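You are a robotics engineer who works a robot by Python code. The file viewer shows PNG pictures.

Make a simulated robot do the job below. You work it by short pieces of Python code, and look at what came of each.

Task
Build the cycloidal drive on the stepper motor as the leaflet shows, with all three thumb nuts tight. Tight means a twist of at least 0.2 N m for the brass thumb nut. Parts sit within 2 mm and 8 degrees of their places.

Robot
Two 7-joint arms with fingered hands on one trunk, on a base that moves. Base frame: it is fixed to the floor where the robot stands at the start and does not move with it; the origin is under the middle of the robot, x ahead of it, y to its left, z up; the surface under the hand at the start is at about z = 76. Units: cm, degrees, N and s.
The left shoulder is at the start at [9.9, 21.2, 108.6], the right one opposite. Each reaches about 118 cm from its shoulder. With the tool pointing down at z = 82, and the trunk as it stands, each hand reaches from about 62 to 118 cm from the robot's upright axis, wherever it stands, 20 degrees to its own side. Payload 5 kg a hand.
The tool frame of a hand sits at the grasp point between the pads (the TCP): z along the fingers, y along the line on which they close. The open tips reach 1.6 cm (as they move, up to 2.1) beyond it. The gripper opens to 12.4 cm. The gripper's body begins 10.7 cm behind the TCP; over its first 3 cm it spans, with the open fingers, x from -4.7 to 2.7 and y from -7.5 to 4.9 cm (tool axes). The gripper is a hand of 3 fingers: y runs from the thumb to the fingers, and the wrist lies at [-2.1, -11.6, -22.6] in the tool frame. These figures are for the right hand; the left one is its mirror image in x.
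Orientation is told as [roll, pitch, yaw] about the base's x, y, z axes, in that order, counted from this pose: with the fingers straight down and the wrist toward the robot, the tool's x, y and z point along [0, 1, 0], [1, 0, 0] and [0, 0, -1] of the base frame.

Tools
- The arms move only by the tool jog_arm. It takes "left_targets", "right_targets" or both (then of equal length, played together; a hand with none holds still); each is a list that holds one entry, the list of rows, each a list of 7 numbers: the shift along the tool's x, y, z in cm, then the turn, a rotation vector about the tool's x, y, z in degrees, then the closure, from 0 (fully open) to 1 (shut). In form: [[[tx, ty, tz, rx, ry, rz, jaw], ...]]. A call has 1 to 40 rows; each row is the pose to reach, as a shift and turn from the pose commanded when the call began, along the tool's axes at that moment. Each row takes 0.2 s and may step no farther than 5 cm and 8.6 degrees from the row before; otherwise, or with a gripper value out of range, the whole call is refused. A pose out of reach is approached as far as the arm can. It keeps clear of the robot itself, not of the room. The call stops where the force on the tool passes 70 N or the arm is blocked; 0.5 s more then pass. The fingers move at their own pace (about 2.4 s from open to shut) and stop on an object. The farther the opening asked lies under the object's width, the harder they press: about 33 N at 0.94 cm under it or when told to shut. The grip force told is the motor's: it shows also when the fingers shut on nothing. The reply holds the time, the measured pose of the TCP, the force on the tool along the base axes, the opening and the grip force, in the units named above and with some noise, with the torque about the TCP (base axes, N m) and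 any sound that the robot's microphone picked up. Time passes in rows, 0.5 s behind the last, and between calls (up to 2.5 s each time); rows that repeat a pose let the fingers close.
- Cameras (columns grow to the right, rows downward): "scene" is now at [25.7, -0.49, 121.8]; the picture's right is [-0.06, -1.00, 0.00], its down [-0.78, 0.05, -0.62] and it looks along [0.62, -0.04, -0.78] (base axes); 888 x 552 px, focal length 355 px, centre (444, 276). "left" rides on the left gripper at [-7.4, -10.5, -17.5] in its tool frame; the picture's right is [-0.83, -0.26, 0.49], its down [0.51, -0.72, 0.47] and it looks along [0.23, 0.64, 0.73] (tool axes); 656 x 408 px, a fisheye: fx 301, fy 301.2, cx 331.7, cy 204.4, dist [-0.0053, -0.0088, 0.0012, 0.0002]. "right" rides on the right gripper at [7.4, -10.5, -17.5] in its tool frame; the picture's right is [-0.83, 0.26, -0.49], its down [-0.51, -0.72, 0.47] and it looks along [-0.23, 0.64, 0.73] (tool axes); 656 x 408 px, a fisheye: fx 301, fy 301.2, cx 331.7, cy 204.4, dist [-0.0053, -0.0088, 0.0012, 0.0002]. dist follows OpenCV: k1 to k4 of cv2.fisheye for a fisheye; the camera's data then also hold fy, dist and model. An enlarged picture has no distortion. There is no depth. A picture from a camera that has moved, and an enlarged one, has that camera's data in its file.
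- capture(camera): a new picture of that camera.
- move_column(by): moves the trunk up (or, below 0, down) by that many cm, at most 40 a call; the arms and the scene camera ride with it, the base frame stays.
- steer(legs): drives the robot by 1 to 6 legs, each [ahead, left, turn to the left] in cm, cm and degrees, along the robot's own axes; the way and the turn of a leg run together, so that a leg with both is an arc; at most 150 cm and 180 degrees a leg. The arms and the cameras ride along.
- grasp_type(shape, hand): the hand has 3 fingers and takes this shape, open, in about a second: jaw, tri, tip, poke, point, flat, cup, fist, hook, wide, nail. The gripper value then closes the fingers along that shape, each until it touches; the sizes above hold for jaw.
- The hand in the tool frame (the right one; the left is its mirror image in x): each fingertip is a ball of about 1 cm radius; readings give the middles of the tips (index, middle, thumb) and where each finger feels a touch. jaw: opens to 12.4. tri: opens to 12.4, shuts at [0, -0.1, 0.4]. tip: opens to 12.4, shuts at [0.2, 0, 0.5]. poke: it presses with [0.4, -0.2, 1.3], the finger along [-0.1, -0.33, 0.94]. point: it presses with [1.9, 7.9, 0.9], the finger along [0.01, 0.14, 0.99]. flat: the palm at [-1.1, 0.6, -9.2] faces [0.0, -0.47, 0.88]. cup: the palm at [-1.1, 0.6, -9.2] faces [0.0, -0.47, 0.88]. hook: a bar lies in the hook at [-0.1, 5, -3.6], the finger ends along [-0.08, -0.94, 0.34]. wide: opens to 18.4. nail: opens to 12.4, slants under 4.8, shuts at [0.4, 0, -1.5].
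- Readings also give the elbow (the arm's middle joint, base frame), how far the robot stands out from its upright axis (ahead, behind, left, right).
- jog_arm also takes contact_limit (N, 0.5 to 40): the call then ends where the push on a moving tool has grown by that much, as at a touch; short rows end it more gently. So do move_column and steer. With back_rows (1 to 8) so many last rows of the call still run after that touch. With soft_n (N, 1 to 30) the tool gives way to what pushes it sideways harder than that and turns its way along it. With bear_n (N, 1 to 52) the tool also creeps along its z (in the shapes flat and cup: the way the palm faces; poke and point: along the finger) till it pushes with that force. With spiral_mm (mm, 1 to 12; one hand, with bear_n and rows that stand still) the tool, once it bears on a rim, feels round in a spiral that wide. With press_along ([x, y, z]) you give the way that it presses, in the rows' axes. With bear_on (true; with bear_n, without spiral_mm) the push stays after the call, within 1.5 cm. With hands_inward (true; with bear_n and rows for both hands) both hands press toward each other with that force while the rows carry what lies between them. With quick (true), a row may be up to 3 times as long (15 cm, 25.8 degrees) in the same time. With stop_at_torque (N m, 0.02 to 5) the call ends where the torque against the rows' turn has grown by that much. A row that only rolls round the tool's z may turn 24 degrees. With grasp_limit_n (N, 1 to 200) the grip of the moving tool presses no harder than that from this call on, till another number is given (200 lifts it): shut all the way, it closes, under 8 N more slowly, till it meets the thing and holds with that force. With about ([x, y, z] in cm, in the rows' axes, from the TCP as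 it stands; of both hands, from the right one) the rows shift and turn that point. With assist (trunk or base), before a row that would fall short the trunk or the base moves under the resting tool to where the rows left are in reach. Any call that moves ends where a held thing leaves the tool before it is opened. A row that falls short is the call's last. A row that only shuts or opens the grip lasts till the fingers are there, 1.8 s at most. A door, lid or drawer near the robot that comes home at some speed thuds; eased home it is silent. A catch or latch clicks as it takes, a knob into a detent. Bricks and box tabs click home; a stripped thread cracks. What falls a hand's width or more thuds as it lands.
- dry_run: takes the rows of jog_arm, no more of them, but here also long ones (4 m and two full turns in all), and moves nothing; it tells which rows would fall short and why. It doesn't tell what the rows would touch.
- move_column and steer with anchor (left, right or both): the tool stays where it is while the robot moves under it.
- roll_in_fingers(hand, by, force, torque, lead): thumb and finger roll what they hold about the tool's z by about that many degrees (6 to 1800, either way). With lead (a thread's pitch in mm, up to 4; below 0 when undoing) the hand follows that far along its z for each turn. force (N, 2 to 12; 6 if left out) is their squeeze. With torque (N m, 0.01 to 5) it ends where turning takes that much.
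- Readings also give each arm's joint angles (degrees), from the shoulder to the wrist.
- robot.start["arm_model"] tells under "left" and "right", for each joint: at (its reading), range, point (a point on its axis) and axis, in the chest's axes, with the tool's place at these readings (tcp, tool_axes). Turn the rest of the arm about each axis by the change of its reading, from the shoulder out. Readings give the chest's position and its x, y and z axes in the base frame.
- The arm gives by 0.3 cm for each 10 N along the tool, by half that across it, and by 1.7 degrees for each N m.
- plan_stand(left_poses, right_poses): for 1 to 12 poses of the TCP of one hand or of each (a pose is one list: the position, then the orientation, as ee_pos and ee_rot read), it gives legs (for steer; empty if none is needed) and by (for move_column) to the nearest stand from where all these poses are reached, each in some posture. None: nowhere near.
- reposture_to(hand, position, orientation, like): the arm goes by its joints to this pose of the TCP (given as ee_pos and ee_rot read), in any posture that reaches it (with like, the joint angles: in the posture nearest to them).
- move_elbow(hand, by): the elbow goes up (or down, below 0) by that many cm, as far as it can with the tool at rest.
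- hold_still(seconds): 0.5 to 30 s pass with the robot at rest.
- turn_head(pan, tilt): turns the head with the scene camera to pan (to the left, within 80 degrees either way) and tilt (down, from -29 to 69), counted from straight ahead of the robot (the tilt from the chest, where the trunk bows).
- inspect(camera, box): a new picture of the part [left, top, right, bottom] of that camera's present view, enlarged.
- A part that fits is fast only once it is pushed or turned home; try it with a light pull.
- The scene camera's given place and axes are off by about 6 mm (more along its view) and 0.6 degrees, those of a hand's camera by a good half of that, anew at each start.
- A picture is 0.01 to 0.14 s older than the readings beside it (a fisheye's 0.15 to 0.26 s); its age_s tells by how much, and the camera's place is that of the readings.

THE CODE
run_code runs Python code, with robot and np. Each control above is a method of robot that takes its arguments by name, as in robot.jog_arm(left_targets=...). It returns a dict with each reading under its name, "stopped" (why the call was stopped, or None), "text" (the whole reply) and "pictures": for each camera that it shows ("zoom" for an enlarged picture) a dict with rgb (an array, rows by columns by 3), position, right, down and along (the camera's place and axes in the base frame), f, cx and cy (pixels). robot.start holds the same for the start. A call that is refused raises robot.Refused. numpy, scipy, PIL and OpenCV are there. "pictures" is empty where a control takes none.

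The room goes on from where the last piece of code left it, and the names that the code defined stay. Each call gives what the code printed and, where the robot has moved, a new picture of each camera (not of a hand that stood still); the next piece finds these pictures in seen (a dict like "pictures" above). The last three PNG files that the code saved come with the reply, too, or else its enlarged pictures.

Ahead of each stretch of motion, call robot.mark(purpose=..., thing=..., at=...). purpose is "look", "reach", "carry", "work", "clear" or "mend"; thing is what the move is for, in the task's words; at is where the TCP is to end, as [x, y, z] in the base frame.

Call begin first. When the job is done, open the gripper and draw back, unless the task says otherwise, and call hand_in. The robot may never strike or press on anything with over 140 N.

Request:
begin()

```text
The code runs in /workdir/runs/start0.
time: 0.0
left_ee_pos: [86.47, 6.05, 103.54]
left_ee_rot: [0.0, 0.0, -0.1]
left_contact_force: [-0.4, 0.1, 0.7]
left_ft_torque: [-0.01, 0.0, -0.03]
left_width: 12.36
left_gripper_force: 0.1
left_shape: jaw
left_fingertips: [[-0.87, 7.12, 0.42], [1.61, 7.26, 0.47], [0.03, -7.17, 0.27]]
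left_joint angles: [100.5, 7.1, -23.6, 93.2, 18.4, -115.2, 26.5]
left_elbow: [54.06, 25.63, 91.14]
right_ee_pos: [63.49, -56.62, 104.01]
right_ee_rot: [0.1, 0.0, -0.1]
right_contact_force: [-0.6, -0.6, 0.0]
right_ft_torque: [-0.02, 0.01, 0.01]
right_width: 12.39
right_gripper_force: 0.0
right_shape: jaw
right_fingertips: [[0.93, 7.09, 0.4], [-1.57, 7.23, 0.5], [0.02, -7.27, 0.16]]
right_joint angles: [35.4, 87.3, 26.0, 109.3, 84.0, -79.6, 18.4]
right_elbow: [13.26, -69.16, 108.0]
trunk travel left (down, up): [-27.5, 28.8]
robot x, y, heading: [-0.22, 0.17, -0.0]
stands out: [96.0, 29.7, 33.5, 76.5]
chest position: [8.34, -0.05, 109.86]
chest axes: [[0.8074, 0.0, -0.59], [0.0, 1.0, 0.0], [0.59, 0.0, 0.8074]]
head pan, tilt: [-3.5, 51.4]
at 0 s; pictures: scene, right, left
```

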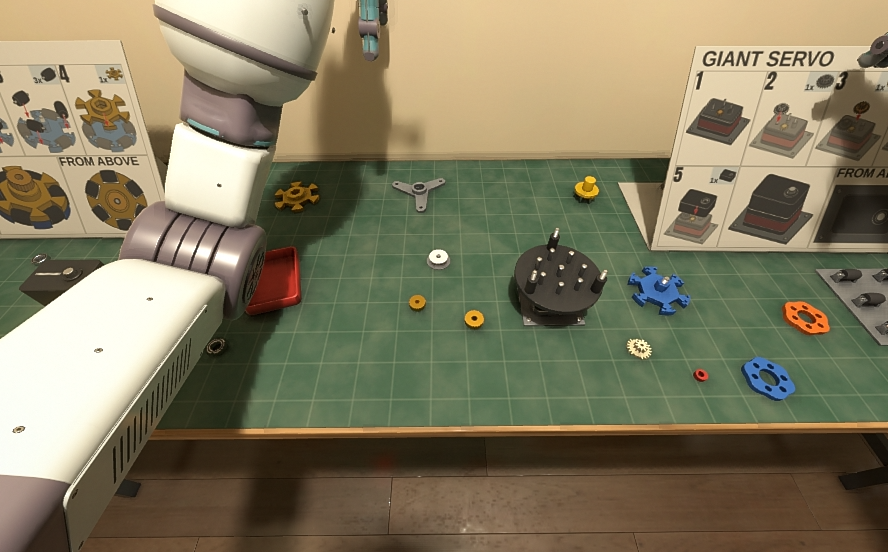

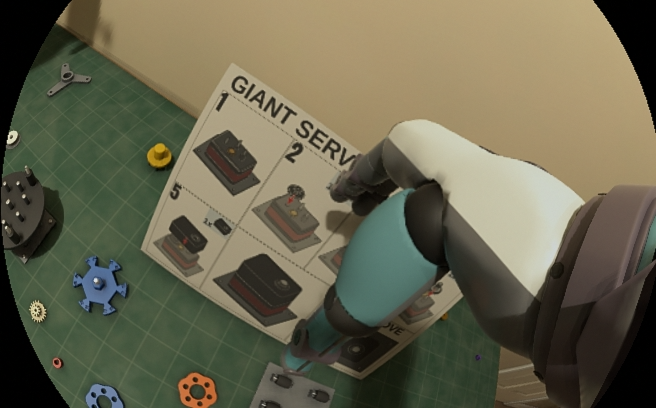

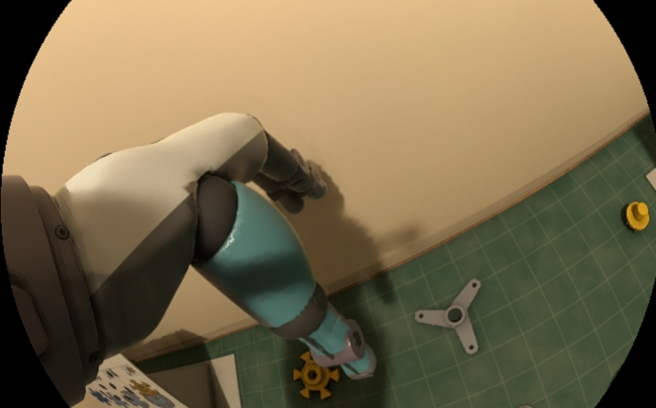

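```python
import json, cv2
from PIL import Image
print(robot.start.keys())
print({k:(v if k!='rgb' else v.shape) for k,v in robot.start['pictures']['scene'].items()})
def save(p,name,scale=1):
    im=Image.fromarray(p['rgb'] if isinstance(p,dict) else p)
    if scale!=1: im=im.resize((int(im.width*scale),int(im.height*scale)),Image.LANCZOS)
    im.save(name)
r=robot.inspect(camera='scene',box=[480,200,720,380]); print(r['text']); save(r['pictures']['zoom'],'a.png')
print({k:(v if k!='rgb' else v.shape) for k,v in r['pictures']['zoom'].items()})
r=robot.inspect(camera='scene',box=[0,30,330,370]); save(r['pictures']['zoom'],'b.png')
r=robot.inspect(camera='scene',box=[660,250,888,420]); save(r['pictures']['zoom'],'c.png')
print(robot.start['arm_model'])
```

```text
dict_keys(['stopped', 'text', 'time', 'left_ee_pos', 'left_ee_rot', 'left_contact_force', 'left_ft_torque', 'left_width', 'left_gripper_force', 'left_shape', 'left_fingertips', 'left_joint angles', 'left_elbow', 'right_ee_pos', 'right_ee_rot', 'right_contact_force', 'right_ft_torque', 'right_width', 'right_gripper_force', 'right_shape', 'right_fingertips', 'right_joint angles', 'right_elbow', 'trunk travel left (down, up)', 'robot x, y, heading', 'stands out', 'chest position', 'chest axes', 'head pan, tilt', 'pictures', 'arm_model'])
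{'position': array([ 25.7 ,  -0.49, 121.8 ]), 'right': array([-0.0613, -0.9981,  0.    ]), 'down': array([-0.78  ,  0.0479, -0.6239]), 'along': array([ 0.6228, -0.0382, -0.7815]), 'f': 355.1, 'cx': 444.0, 'cy': 276.0, 'age_s': 0.122, 'rgb': (552, 888, 3)}
3.07 times; it has an f, cx and cy of its own
{'position': array([ 25.7 ,  -0.49, 121.8 ]), 'right': array([-0.0613, -0.9981,  0.    ]), 'down': array([-0.78  ,  0.0479, -0.6239]), 'along': array([ 0.6228, -0.0382, -0.7815]), 'f': 1089.0, 'cx': -34.4, 'cy': 233.1, 'age_s': 0.122, 'rgb': (552, 888, 3)}
{'left': {'at': [100.53, 7.12, -23.63, 93.17, 18.36, -115.17, 26.51], 'range': [[-66.0, 170.0], [-23.0, 147.0], [-147.0, 147.0], [2.0, 144.0], [-164.0, 164.0], [-115.0, 115.0], [-172.0, 172.0]], 'point': [[2.0, 12.79, 0.0], [2.0, 21.17, 0.0], [16.0, 22.95, 2.6], [48.24, 25.68, 11.94], [49.29, 20.33, 25.47], [44.11, 8.2, 52.45], [49.38, 8.2, 50.85]], 'axis': [[0.0, -1.0, 0.0], [-0.1827, 0.0, 0.9832], [-0.9756, -0.124, -0.1813], [0.1849, -0.9091, -0.3734], [0.1723, 0.404, -0.8984], [-0.1293, -0.8949, -0.4272], [-0.9571, -0.0001, 0.2898]], 'slides': [False, False, False, False, False, False, False], 'tcp': [66.77, 6.07, 41.07], 'tool_axes': [[-0.0001, 1.0, -0.0001], [0.8074, 0.0002, 0.59], [0.59, 0.0, -0.8074]]}, 'right': {'at': [35.36, 87.31, 25.98, 109.27, 83.98, -79.55, 18.42], 'range': [[-66.0, 170.0], [-23.0, 147.0], [-147.0, 147.0], [2.0, 144.0], [-164.0, 164.0], [-115.0, 115.0], [-172.0, 172.0]], 'point': [[2.0, -12.8, 0.0], [2.0, -21.17, 0.0], [2.39, -35.51, -0.55], [5.02, -69.04, 1.32], [11.96, -68.06, 14.11], [25.29, -58.74, 39.35], [30.55, -58.74, 37.75]], 'axis': [[0.0, -1.0, 0.0], [-0.8155, 0.0, -0.5787], [0.0272, -0.9989, -0.0383], [-0.8769, -0.0422, 0.4788], [0.444, 0.3103, 0.8406], [0.0911, -0.9489, 0.3022], [0.9571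, -0.0004, -0.2897]], 'slides': [False, False, False, False, False, False, False], 'tcp': [47.95, -56.62, 27.97], 'tool_axes': [[0.0005, 1.0, 0.0002], [0.8074, -0.0005, 0.59], [0.59, -0.0001, -0.8074]]}}
at 0 s; pictures: a.png, b.png, c.png
```

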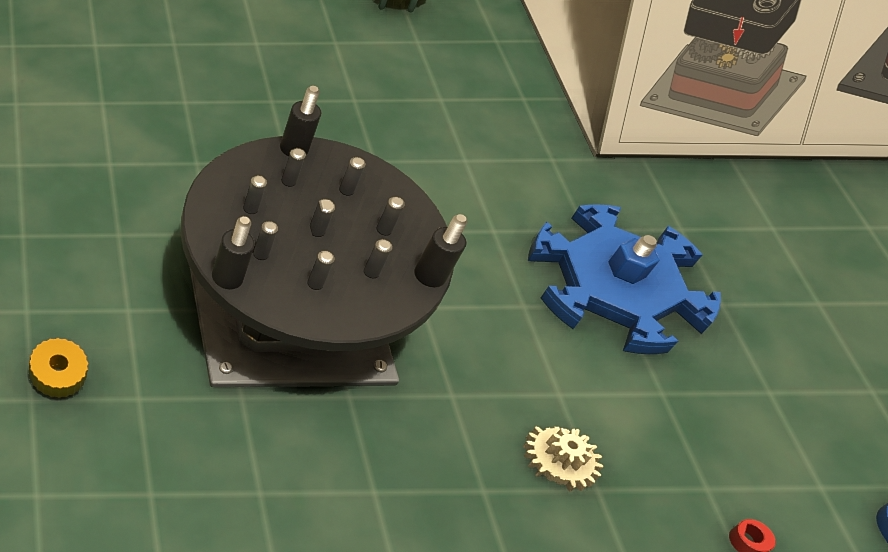

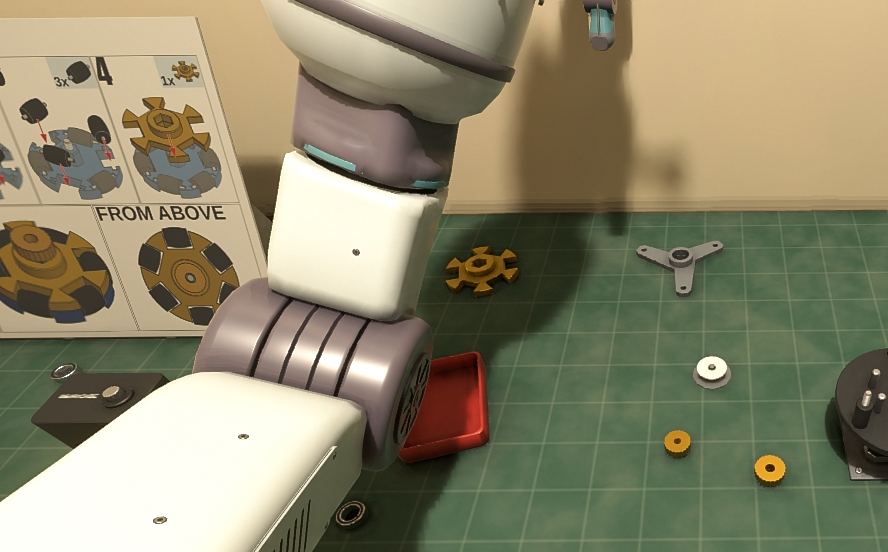

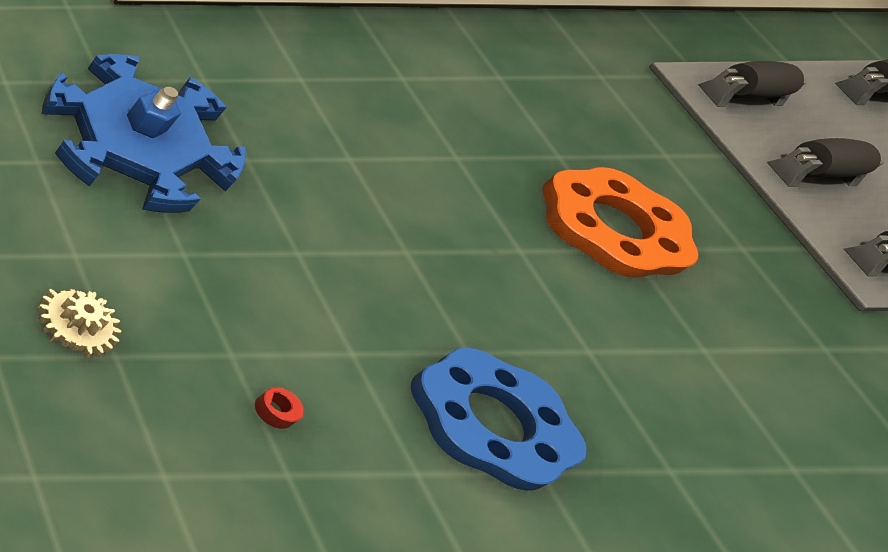

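```python
robot.mark(purpose='look',thing='leaflet of the cycloidal drive',at=[86.5,6,103.5])
r=robot.turn_head(pan=50,tilt=38); print(r['text'])
```

```text
time: 1.6
left_ee_pos: [86.47, 6.05, 103.54]
left_ee_rot: [0.0, 0.0, -0.1]
left_contact_force: [-1.4, 0.3, -0.2]
left_ft_torque: [0.0, 0.0, 0.02]
left_width: 12.36
left_gripper_force: 0.1
left_shape: jaw
left_fingertips: [[-0.87, 7.12, 0.42], [1.61, 7.26, 0.47], [0.03, -7.17, 0.27]]
left_joint angles: [100.5, 7.1, -23.6, 93.2, 18.4, -115.2, 26.5]
left_elbow: [54.06, 25.63, 91.14]
right_ee_pos: [63.49, -56.62, 104.01]
right_ee_rot: [0.1, 0.0, -0.1]
right_contact_force: [0.2, 0.3, -0.3]
right_ft_torque: [0.02, -0.03, -0.04]
right_width: 12.36
right_gripper_force: 0.0
right_shape: jaw
right_fingertips: [[0.93, 7.09, 0.4], [-1.57, 7.23, 0.5], [0.02, -7.27, 0.16]]
right_joint angles: [35.4, 87.3, 26.0, 109.3, 84.0, -79.6, 18.4]
right_elbow: [13.26, -69.16, 108.0]
trunk travel left (down, up): [-27.5, 28.8]
robot x, y, heading: [-0.22, 0.17, -0.0]
stands out: [96.0, 29.7, 33.5, 76.5]
chest position: [8.34, -0.05, 109.86]
chest axes: [[0.8074, 0.0, -0.59], [0.0, 1.0, 0.0], [0.59, 0.0, 0.8074]]
head pan, tilt: [49.9, 37.9]
at 2 s; pictures: scene
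```

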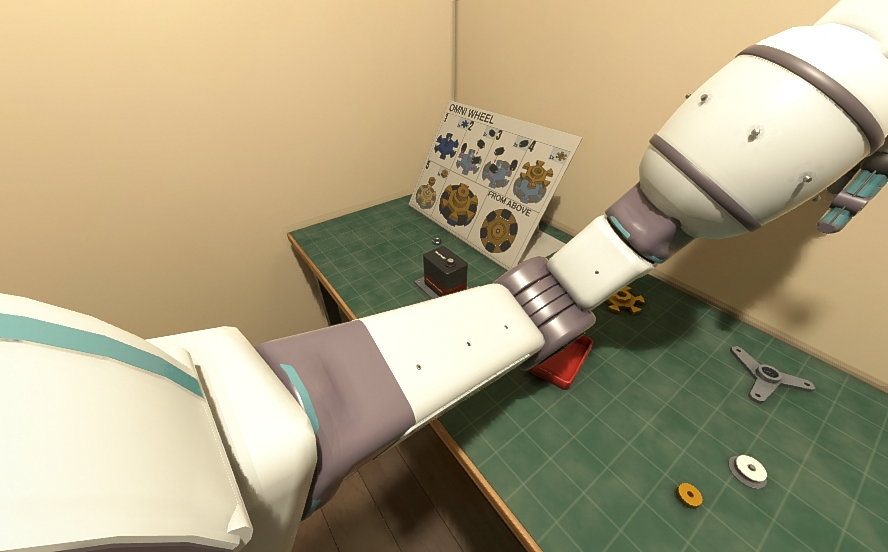

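```python
sceneL=seen['scene']
r=robot.turn_head(pan=-50,tilt=38); print(r['head pan, tilt'])
```

```text
[-50.0, 37.9]
at 4 s; pictures: scene
```

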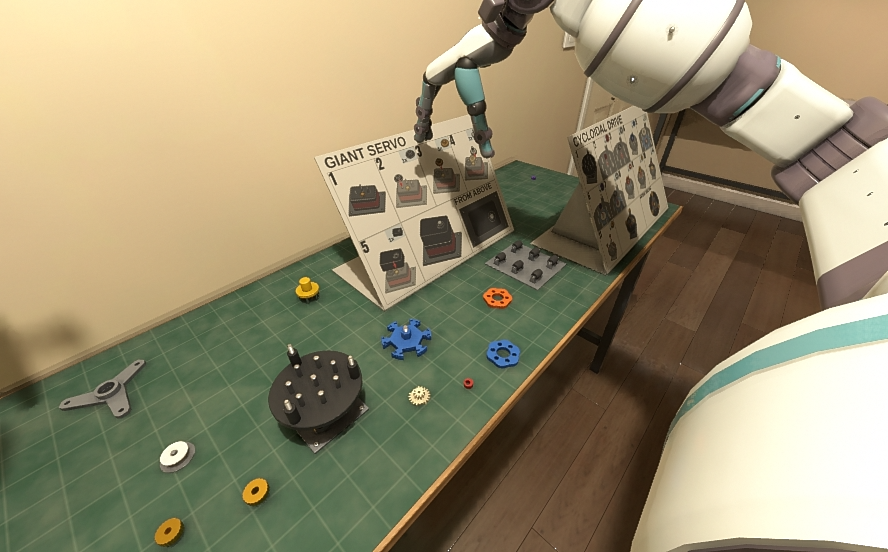

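```python
sceneR=seen['scene']
r=robot.inspect(camera='scene',box=[550,100,690,200]); z1=r['pictures']['zoom']; save(z1,'a.png'); print(r['text'])
r=robot.inspect(camera='scene',box=[550,180,690,280]); z2=r['pictures']['zoom']; save(z2,'b.png')
r=robot.inspect(camera='scene',box=[480,140,620,240]); z3=r['pictures']['zoom']; save(z3,'c.png')
```

```text
5.52 times; it has an f, cx and cy of its own
at 4 s; pictures: a.png, b.png, c.png
```

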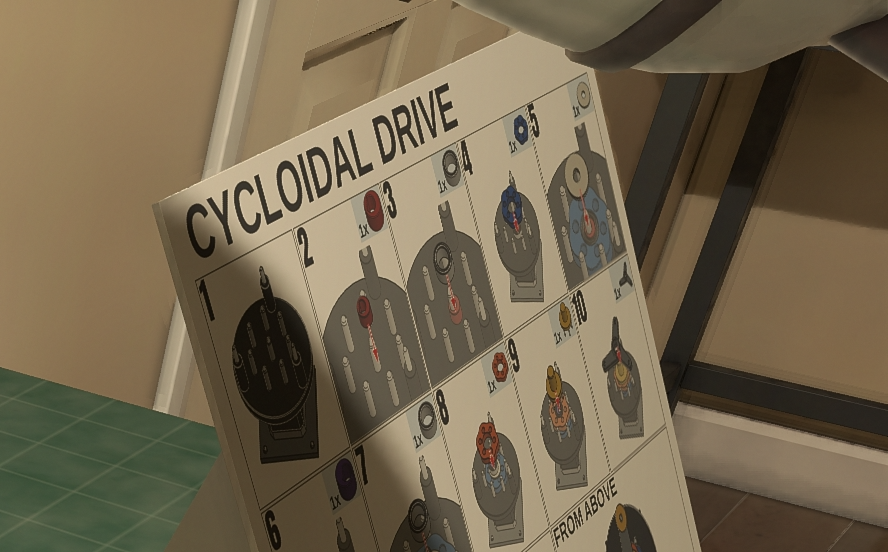

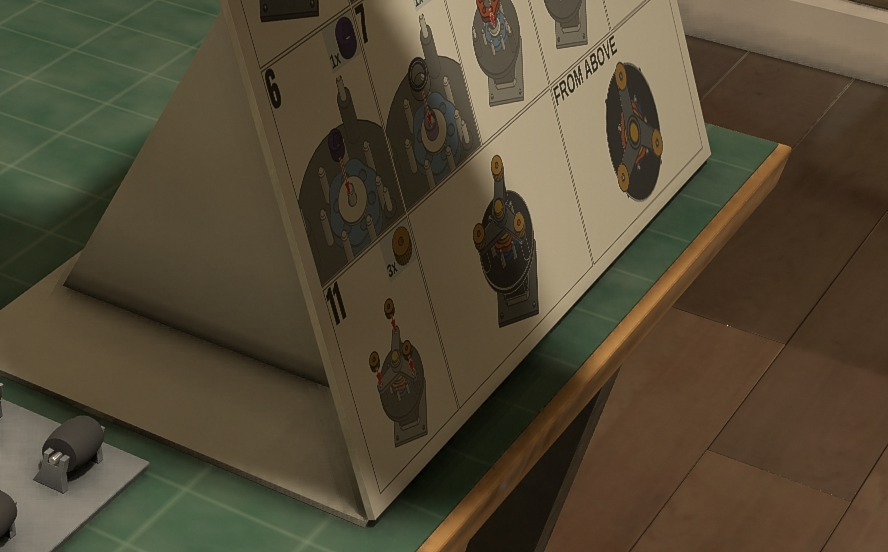

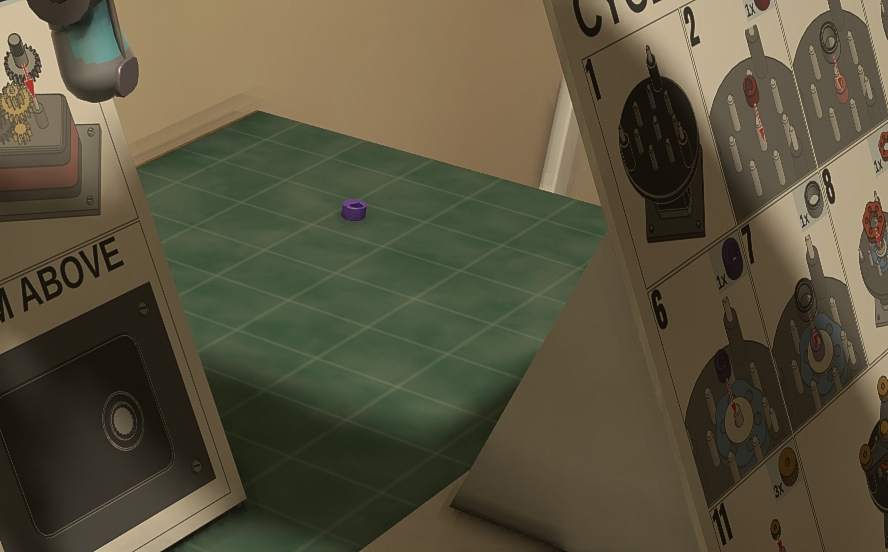

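```python
def ray(p,u,v):
    if 'dist' in p and p.get('dist') is not None and p.get('model','fisheye')!='pinhole' and np.any(np.array(p['dist'])!=0):
        K=np.array([[p['f'],0,p['cx']],[0,p.get('fy',p['f']),p['cy']],[0,0,1.]])
        xy=cv2.fisheye.undistortPoints(np.array([[[u,v]]],float),K,np.array(p['dist'],float))[0,0]
    else: xy=[(u-p['cx'])/p['f'],(v-p['cy'])/p.get('fy',p['f'])]
    d=np.array(p['right'])*xy[0]+np.array(p['down'])*xy[1]+np.array(p['along'])
    return d/np.linalg.norm(d)
def onz(p,u,v,z):
    d=ray(p,u,v); o=np.array(p['position']); return o+d*(z-o[2])/d[2]
def proj(p,X):
    X=np.atleast_2d(np.array(X,float))-np.array(p['position'])
    c=np.stack([X@np.array(p['right']),X@np.array(p['down']),X@np.array(p['along'])],1)
    if 'dist' in p and p.get('dist') is not None and np.any(np.array(p['dist'])!=0):
        r=np.hypot(c[:,0],c[:,1]); th=np.arctan2(r,c[:,2]); k=p['dist']
        td=th*(1+k[0]*th**2+k[1]*th**4+k[2]*th**6+k[3]*th**8); s=td/np.maximum(r,1e-9)
        return np.stack([p['cx']+p['f']*c[:,0]*s,p['cy']+p.get('fy',p['f'])*c[:,1]*s],1)
    return np.stack([p['cx']+p['f']*c[:,0]/c[:,2],p['cy']+p.get('fy',p['f'])*c[:,1]/c[:,2]],1)
# corners of leaflet inner frame
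def todir(p,u,v): return ray(p,u,v)
zs=[]
for box in ([560,100,680,192],[570,150,690,242],[570,190,690,282]):
    zs.append(robot.inspect(camera='scene',box=box)['pictures']['zoom'])
TL=ray(z1,196,280);TR=ray(z1,587,72);BL=ray(z2,381,493);BR=ray(z2,702,150)
def norm2(p,d): return proj(p,np.array(p['position'])+d)[0]
W,H=1800,1250
out=np.zeros((H+40,W+40,3),np.float32); wt=np.zeros((H+40,W+40,1),np.float32)
for p in zs+[z1,z2]:
    src=np.float32([norm2(p,d) for d in (TL,TR,BR,BL)]); dst=np.float32([[20,20],[W+20,20],[W+20,H+20],[20,H+20]])
    M=cv2.getPerspectiveTransform(src,dst)
    a=cv2.warpPerspective(p['rgb'].astype(np.float32),M,(W+40,H+40),flags=cv2.INTER_CUBIC)
    m=cv2.warpPerspective(np.ones(p['rgb'].shape[:2],np.float32),M,(W+40,H+40))
    m=(cv2.erode(m,np.ones((9,9)))>0.99)[...,None]
    out+=a*m; wt+=m
out=out/np.maximum(wt,1)
leaf=np.clip(255*(np.clip(out,0,255)/255)**0.7*1.15,0,255).astype(np.uint8)
save(leaf,'a.png')
print(onz(z3,354,211,76.4), onz(z2,370,520,76), onz(z2,711,157,76), onz(z3,258,111,76), onz(z2,788,147,76))
```

```text
[  73.93299979 -113.98396775   76.4       ] [ 35.96150391 -77.55155512  76.        ] [  33.63770237 -120.23113486   76.        ] [  87.79940457 -126.05720638   76.        ] [  30.80720209 -124.08995218   76.        ]
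at 4 s; pictures: a.png
```

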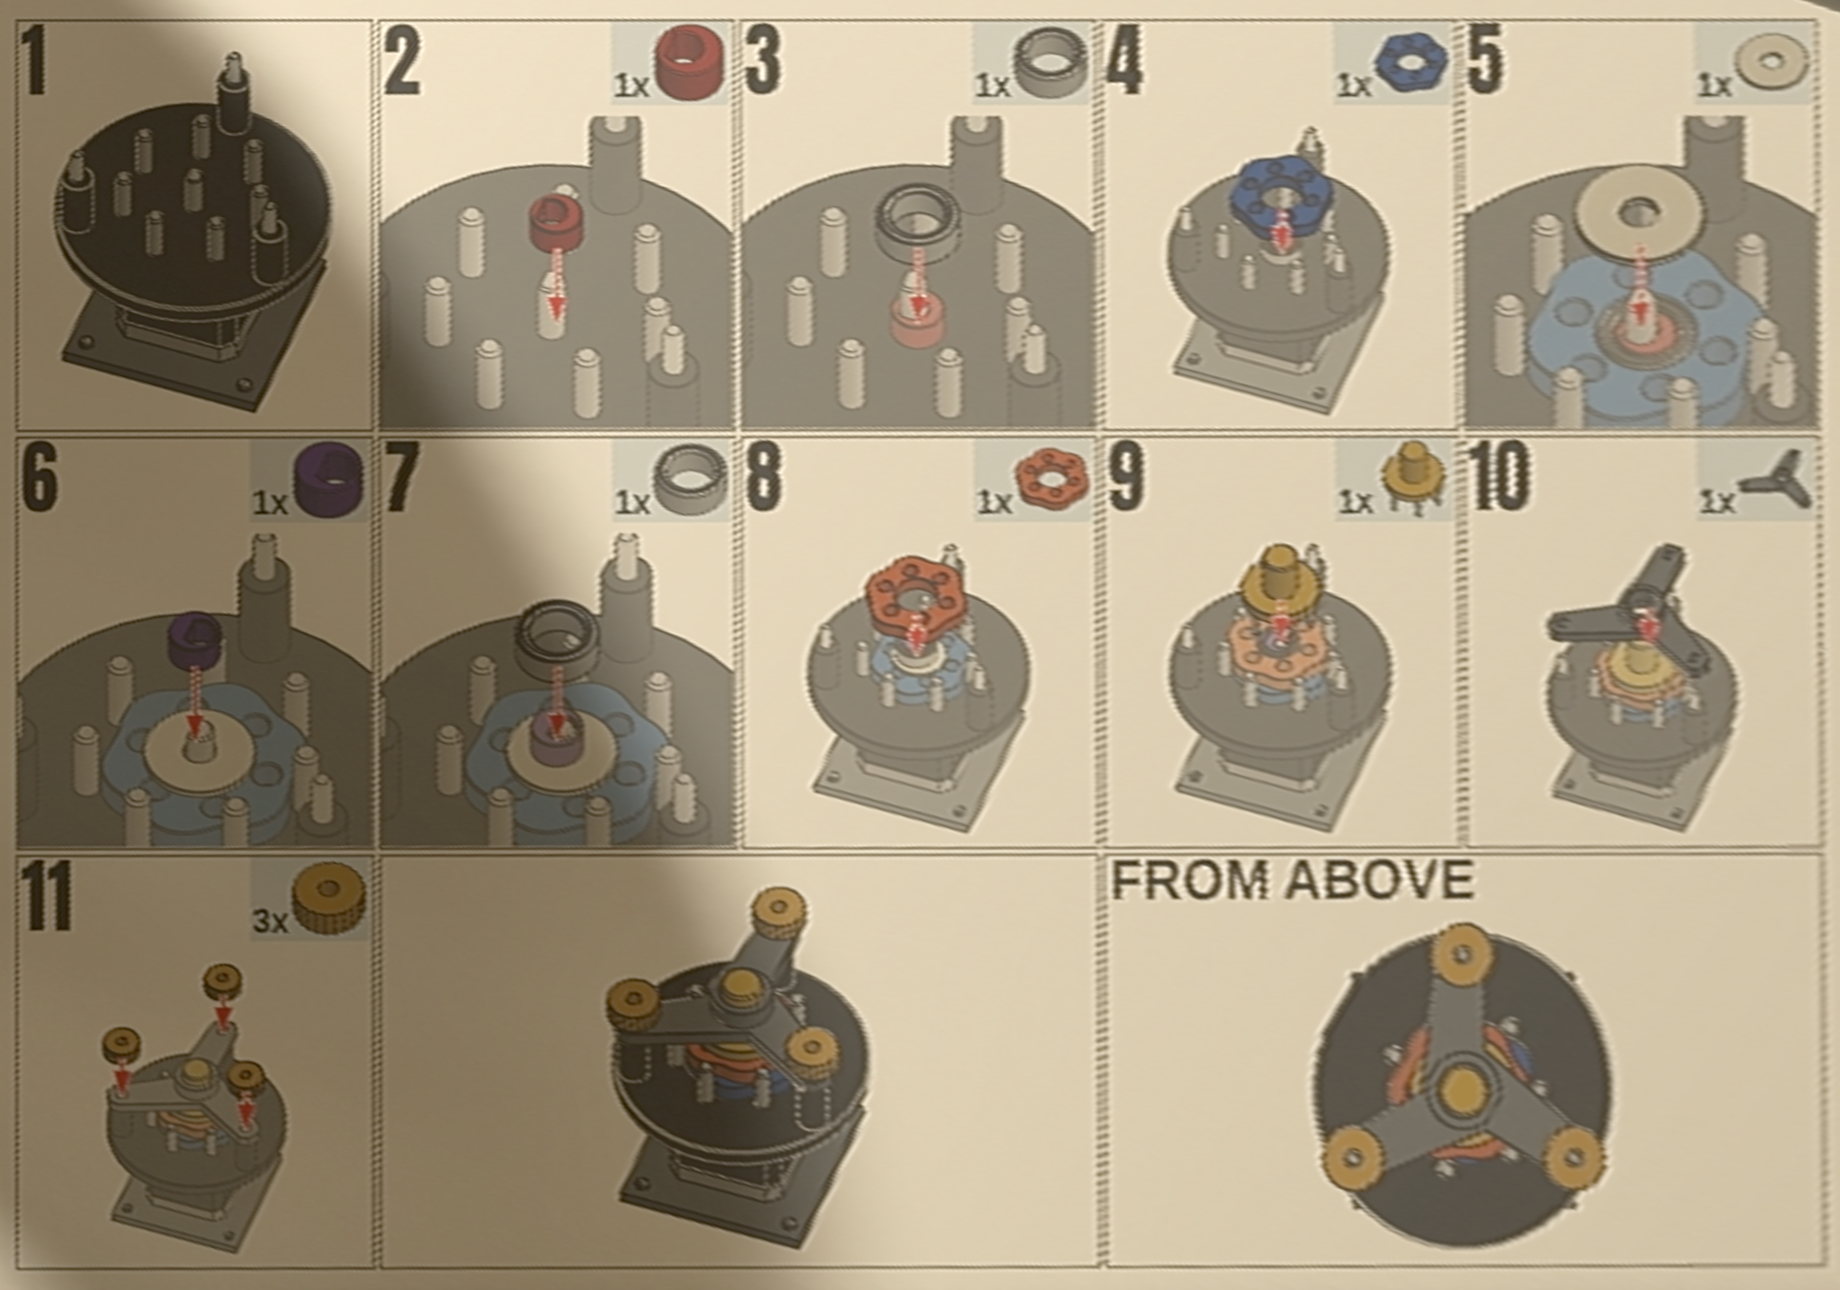

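```python
P={}
def Z(cam,cx,cy,w=148,name=None,key=None):
    W,H=(888,552) if cam=='scene' else (656,408)
    h=w*H/W
    l=min(max(cx-w/2,0),W-w); t=min(max(cy-h/2,0),H-h)
    p=robot.inspect(camera=cam,box=[int(round(l)),int(round(t)),int(round(l+w)),int(round(t+h))])['pictures']['zoom']
    if name: save(p,name)
    if key: P[key]=p
    return p
p=Z('right',455,335,120,'a.png','r_far'); print({k:v for k,v in p.items() if k!='rgb'})
p=Z('scene',317,392,170,'b.png','motorR')
p=Z('scene',210,495,180,'c.png','nutsR')
print({k:v for k,v in robot.start['pictures']['right'].items() if k!='rgb'})
```

```text
{'position': array([ 52.91, -49.12, 121.7 ]), 'right': array([ 0.2608, -0.8305,  0.4923]), 'down': array([-0.7232, -0.5059, -0.4702]), 'along': array([ 0.6395, -0.2333, -0.7326]), 'f': 1116.6, 'cx': -247.1, 'cy': -267.1, 'age_s': 0.193}
{'position': array([ 52.91, -49.12, 121.7 ]), 'right': array([ 0.2608, -0.8305,  0.4923]), 'down': array([-0.7232, -0.5059, -0.4702]), 'along': array([ 0.6395, -0.2333, -0.7325]), 'f': 301.0, 'cx': 331.7, 'cy': 204.4, 'fy': 301.2, 'dist': array([-0.0053, -0.0088,  0.0012,  0.0002]), 'model': 'fisheye', 'age_s': 0.177}
at 4 s; pictures: a.png, b.png, c.png
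```

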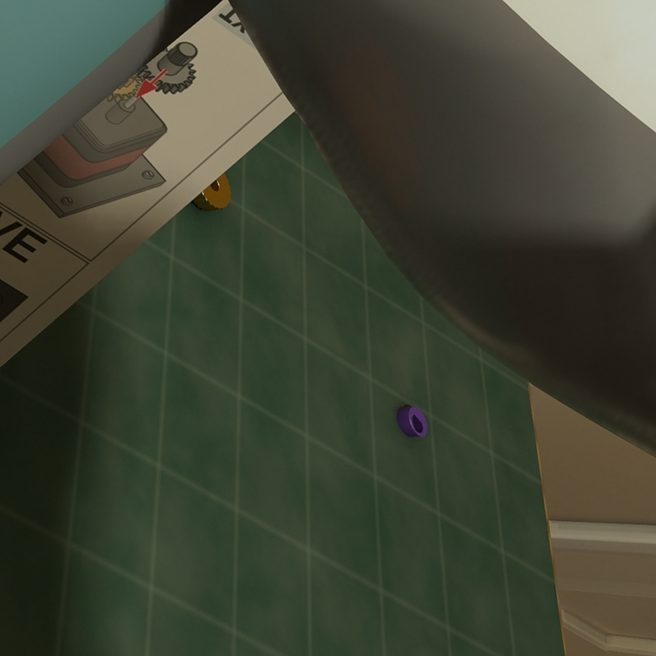

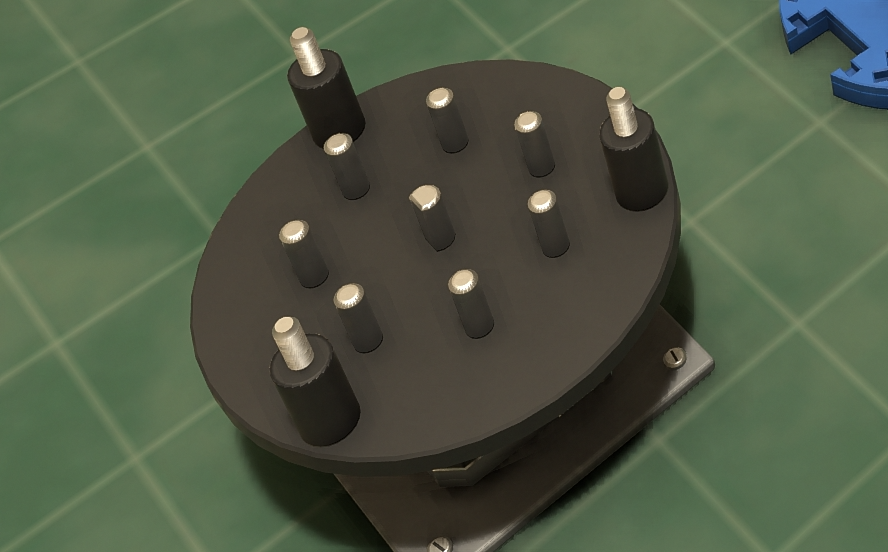

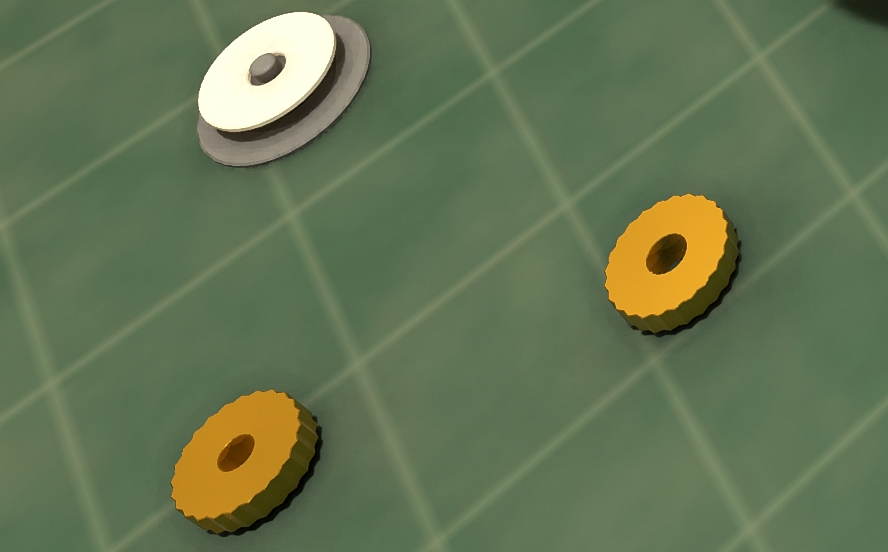

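```python
np.set_printoptions(precision=2,suppress=True,linewidth=160)
S0=robot.start['pictures']['scene']
def tri(obs):
    A=np.zeros((3,3));b=np.zeros(3)
    for p,u,v in obs:
        d=ray(p,u,v);M=np.eye(3)-np.outer(d,d);A+=M;b+=M@np.array(p['position'])
    X=np.linalg.solve(A,b)
    return X,[float(np.linalg.norm(np.cross(X-np.array(p['position']),ray(p,u,v)))) for p,u,v in obs]
for n,(u,v,z) in dict(red=(701,375,76.8),bear1=(217,346,76.7),bear2=(40,259,76.7),blue=(768,378,76.8),orange=(807,317,76.8),washer=(438,256,77.5),hub=(587,188,78),spider=(420,187,77),nutA=(417,301,77),nutB=(474,318,77),motor=(560,279,82),tray=(275,280,77),omni=(297,194,77),bluewheel=(660,289,77),gear=(639,348,77)).items():
    print(n,onz(S0,u,v,z))
print('purple',tri([(z3,354,209),(P['r_far'],412,421)]))
print('nutC',onz(P['r_far'],214,187,77))
print('table', onz(S0,444,428,76),onz(S0,444,160,76),onz(S0,100,430,76),onz(S0,880,421,76))
print('servo leaflet',onz(sceneR,386,307,76),onz(sceneR,514,233,76),onz(sceneR,333,269,76))
print(sceneR['position'],sceneL['position'])
for c in [(666,254),(236,453)]:
    print(onz(P['nutsR'],*c,77))
def unwarp(p,c,half,z,n=600):
    # top view: image up = +x, image right = -y
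    s=np.linspace(half,-half,n)
    X,Y=np.meshgrid(c[0]+s,c[1]+s,indexing='ij')
    uv=proj(p,np.stack([X.ravel(),Y.ravel(),np.full(X.size,z)],1)).reshape(n,n,2).astype(np.float32)
    return cv2.remap(p['rgb'],uv[...,0],uv[...,1],cv2.INTER_CUBIC)
a=unwarp(P['nutsR'],onz(P['nutsR'],666,254,77),2,77,400);b=unwarp(P['nutsR'],onz(P['nutsR'],236,453,77),2,77,400);c=unwarp(P['r_far'],onz(P['r_far'],214,187,77),2,77,400)
save(np.hstack([a,b,c]),'a.png')
p=Z('left',420,370,300,'b.png')
```

```text
red [ 42.7  -35.68  76.8 ]
bear1 [51.04 29.89 76.7 ]
bear2 [69.5  65.22 76.7 ]
blue [ 41.76 -44.29  76.8 ]
orange [ 50.48 -56.    76.8 ]
washer [65.34 -1.92 77.5 ]
hub [ 81.   -32.07  78.  ]
spider [84.64  0.75 77.  ]
nutA [56.78  1.74 77.  ]
nutB [53.22 -6.61 77.  ]
motor [ 55.86 -18.9   82.  ]
tray [62.24 24.36 77.  ]
omni [83.91 25.09 77.  ]
bluewheel [ 56.72 -36.34  77.  ]
gear [ 46.96 -28.94  77.  ]
purple (array([  74.18, -113.59,   76.44]), [0.4111873202938705, 0.4111873202938863])
nutC [ 81.02 -97.63  77.  ]
table [38.32 -1.26 76.  ] [95.28 -4.76 76.  ] [40.67 40.84 76.  ] [ 35.82 -55.48  76.  ]
servo leaflet [ 65.41 -39.08  76.  ] [ 60.77 -79.61  76.  ] [ 83.81 -39.98  76.  ]
[ 23.62  -6.98 123.81] [ 23.64   6.96 123.81]
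[52.63 -6.06 77.  ]
[56.11  2.25 77.  ]
at 4 s; pictures: a.png, b.png
```

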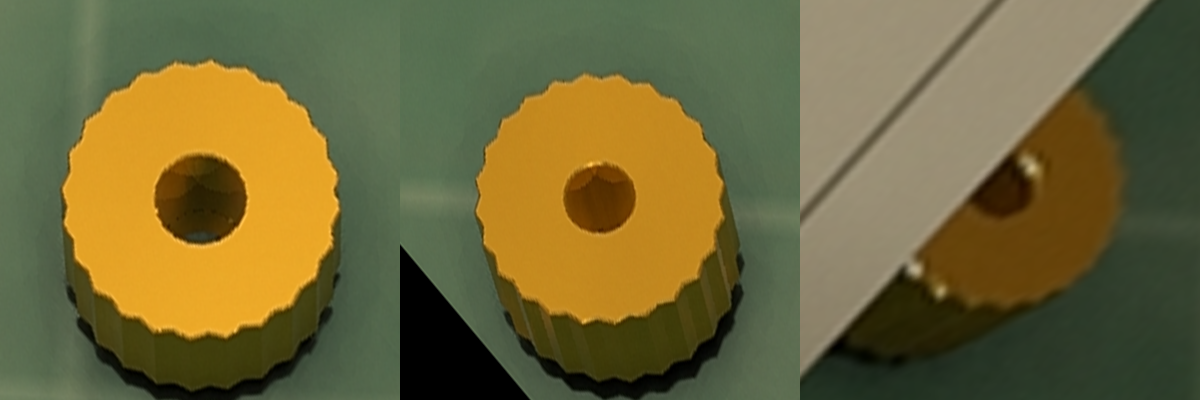

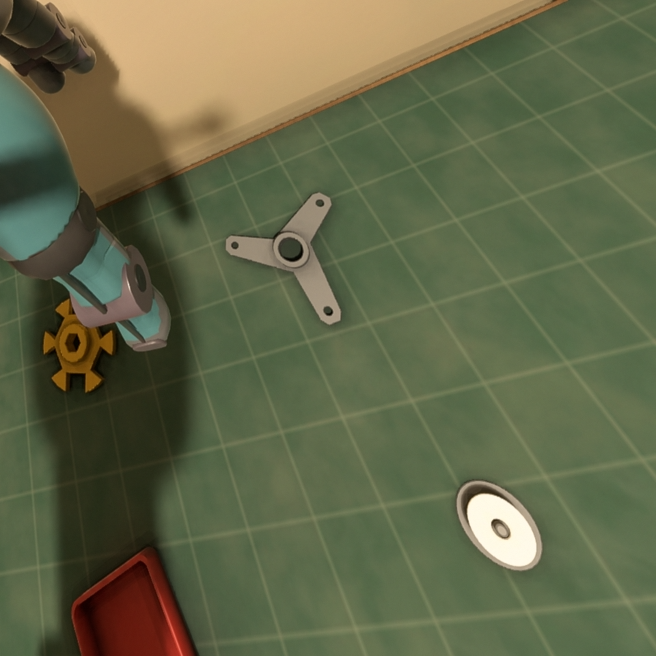

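```python
save(sceneL['rgb'][170:420,270:700],'a.png',3)
p=Z('left',200,370,260,'b.png')
p=Z('right',330,350,420,'c.png')
```

```text
at 4 s; pictures: a.png, b.png, c.png
```

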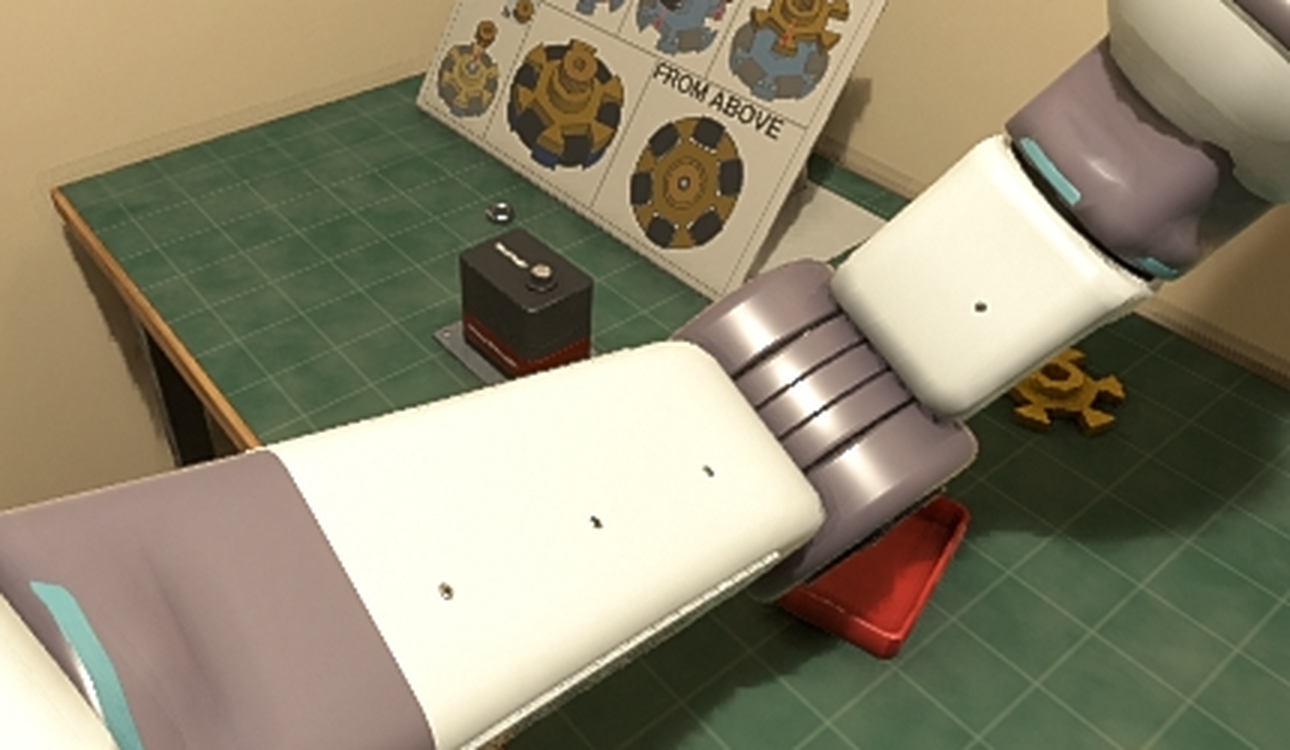

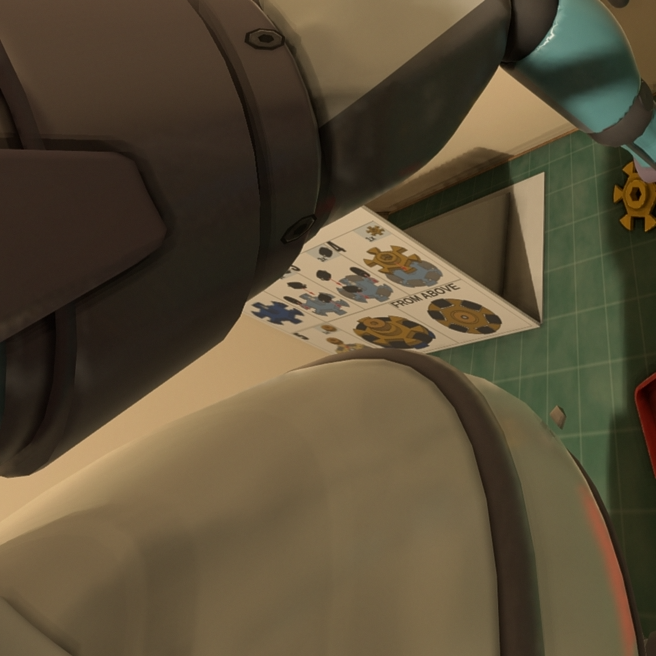

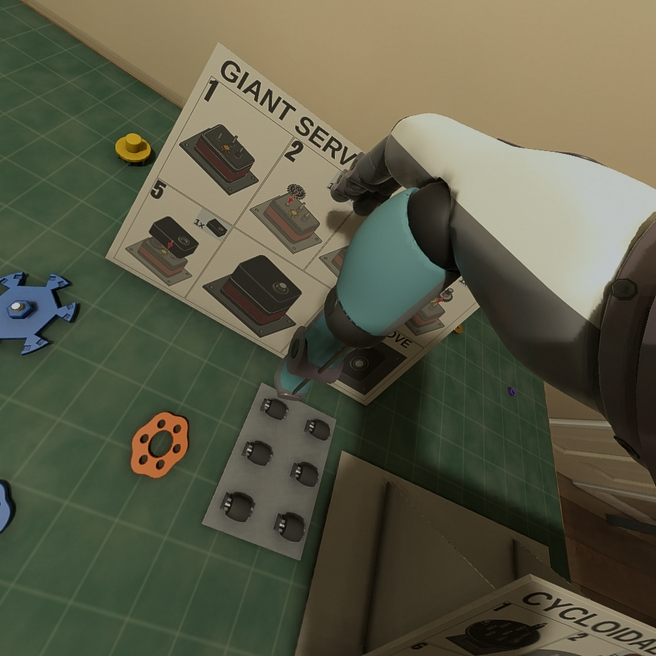

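```python
p=Z('scene',317,388,148,None,'motorR6')
p=Z('scene',485,368,100,'a.png','redblueR'); print(p['f'])
p=Z('scene',497,298,100,'b.png','orangeR')
p=Z('scene',307,290,80,'c.png','hubR')
p=Z('scene',102,388,148,None,'spiderR')
p=Z('scene',177,456,100,None,'washerR')
```

```text
3153.4
at 4 s; pictures: a.png, b.png, c.png
```

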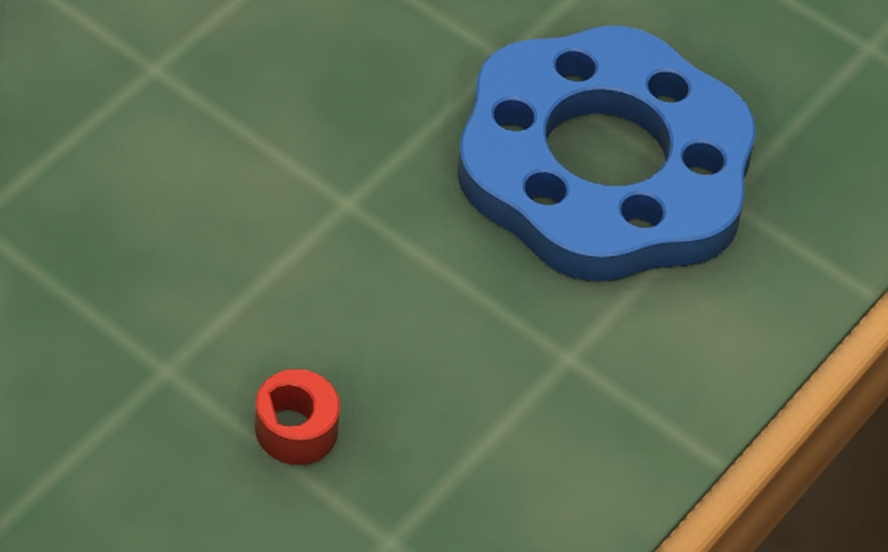

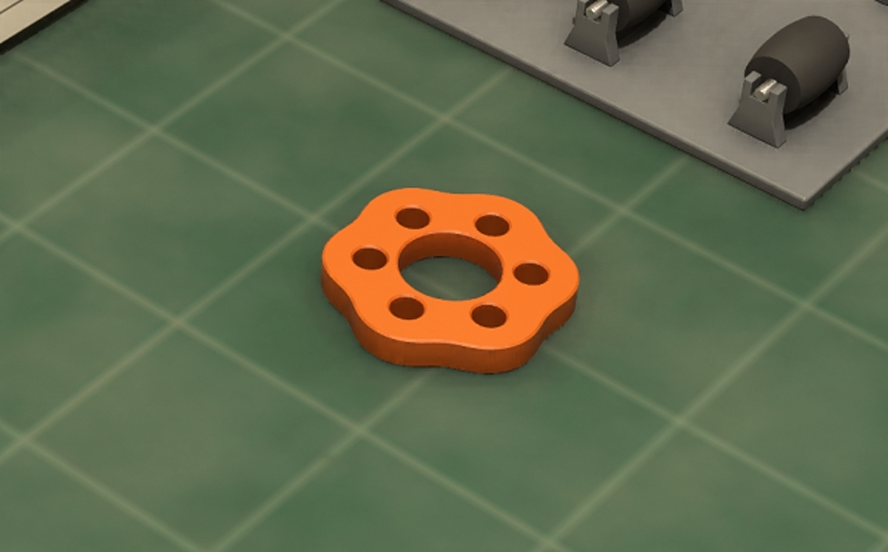

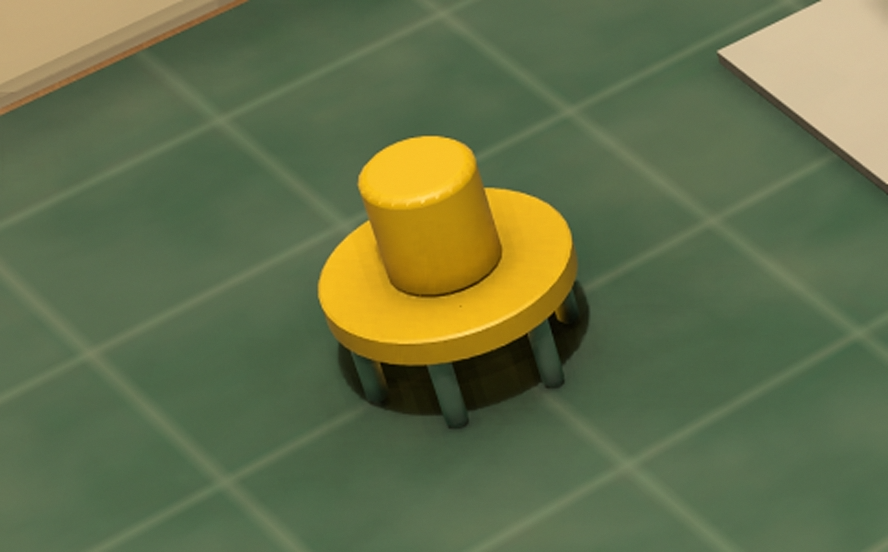

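```python
from scipy.spatial.transform import Rotation as Rot
from scipy.optimize import least_squares
AM=robot.start['arm_model']
R0=np.array([[0,1,0],[1,0,0],[0,0,-1.]]).T
def Rof(rpy): return Rot.from_euler('xyz',rpy,degrees=True).as_matrix()@R0
def rpyof(R): return Rot.from_matrix(R@R0.T).as_euler('xyz',degrees=True)
def fk(h,q,st,pts=False):
    m=AM[h]; R=np.eye(3); t=np.zeros(3); js=[]
    for i in range(7):
        a=np.array(m['axis'][i]);a=a/np.linalg.norm(a);p=np.array(m['point'][i])
        js.append(R@p+t)
        Ri=Rot.from_rotvec(a*np.radians(q[i]-m['at'][i])).as_matrix(); ti=p-Ri@p
        t=R@ti+t; R=R@Ri
    C=np.array(st['chest axes']).T; c=np.array(st['chest position'])
    pos=C@(R@np.array(m['tcp'])+t)+c; Rt=C@R@np.array(m['tool_axes']).T
    if pts: return pos,Rt,np.array([C@j+c for j in js])
    return pos,Rt
st=r if 'chest axes' in r else robot.start
st=robot.start
for h in ('left','right'):
    p,R,js=fk(h,st[h+'_joint angles'],st,True); print(p,rpyof(R)); print(js)
def ik(h,pos,R,st,q0,w=0.01):
    lo,hi=np.array(AM[h]['range']).T
    q0=np.clip(np.array(q0,float),lo+.5,hi-.5)
    def f(q):
        p,Rt=fk(h,q,st)
        return np.r_[p-pos,Rot.from_matrix(Rt@R.T).as_rotvec()*30,w*0.1*(q-q0)]
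    s=least_squares(f,q0,bounds=(lo,hi))
    return s.x,np.linalg.norm(s.fun[:6])
for yaw in (0,30,60,90,120):
    for pos in ([56,-19,84],[42.7,-35.7,77]):
        q,e=ik('right',np.array(pos),Rof([0,0,yaw]),st,st['right_joint angles'])
        print(yaw,pos,q.round(0),round(e,2),fk('right',q,st,True)[2][3])
print(robot.plan_stand(right_poses=[[56,-19,84,0,0,60],[56,-19,84,0,0,90],[42.7,-35.7,77,0,0,60],[41.8,-44.3,77,0,0,60],[50.5,-56,77,0,0,60],[81,-32,80,0,0,30]]))
```

```text
[ 86.45   6.   103.61] [-0.04  0.04 -0.04]
[[  9.95  12.74 108.68]
 [  9.95  21.12 108.68]
 [ 22.79  22.9  102.51]
 [ 54.33  25.62  91.02]
 [ 63.15  20.27 101.32]
 [ 74.89   8.15 126.17]
 [ 78.19   8.15 121.77]]
[ 63.53 -56.65 104.19] [-0.02 -0.01  0.01]
[[  9.95 -12.85 108.68]
 [  9.95 -21.22 108.68]
 [  9.95 -35.56 108.  ]
 [ 13.17 -69.09 107.96]
 [ 26.31 -68.1  114.21]
 [ 51.95 -58.77 126.75]
 [ 55.25 -58.77 122.35]]
0 [56, -19, 84] [-19. 121.  48. 144.  52. -67.  93.] 0.73 [ 33.33 -61.02 121.8 ]
0 [42.7, -35.7, 77] [  30.   22.   33.  144.   44. -111.    2.] 5.67 [  7.9  -40.64  64.85]
30 [56, -19, 84] [-11. 115.  38. 141.  60. -44.  56.] 0.0 [ 28.06 -63.74 121.6 ]
30 [42.7, -35.7, 77] [ 11.  43.  35. 144.  69. -86.  -8.] 1.31 [ -1.85 -55.19  76.91]
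60 [56, -19, 84] [-10. 115.  36. 133.  95. -32.  -2.] 0.0 [ 27.71 -63.81 121.84]
60 [42.7, -35.7, 77] [  7.  54.  34. 138.  89. -81. -33.] 0.0 [ -0.22 -61.2   84.17]
90 [56, -19, 84] [ 68.  45. -18. 125.  92. -97. -34.] 0.0 [ 30.83 -54.53  81.17]
90 [42.7, -35.7, 77] [ 17.  60.  23. 131. 101. -90. -57.] 0.0 [  5.79 -63.37  86.13]
120 [56, -19, 84] [  73.   38.  -20.  117.  100. -114.  -55.] 0.0 [ 35.72 -49.48  79.7 ]
120 [42.7, -35.7, 77] [  33.   63.    6.  127.  107. -103.  -78.] 0.0 [ 12.47 -63.99  87.08]
{'stopped': None, 'text': 'legs: []\nby: 0.0', 'legs': [], 'by': 0.0, 'pictures': {}}
at 4 s; pictures: scene
```

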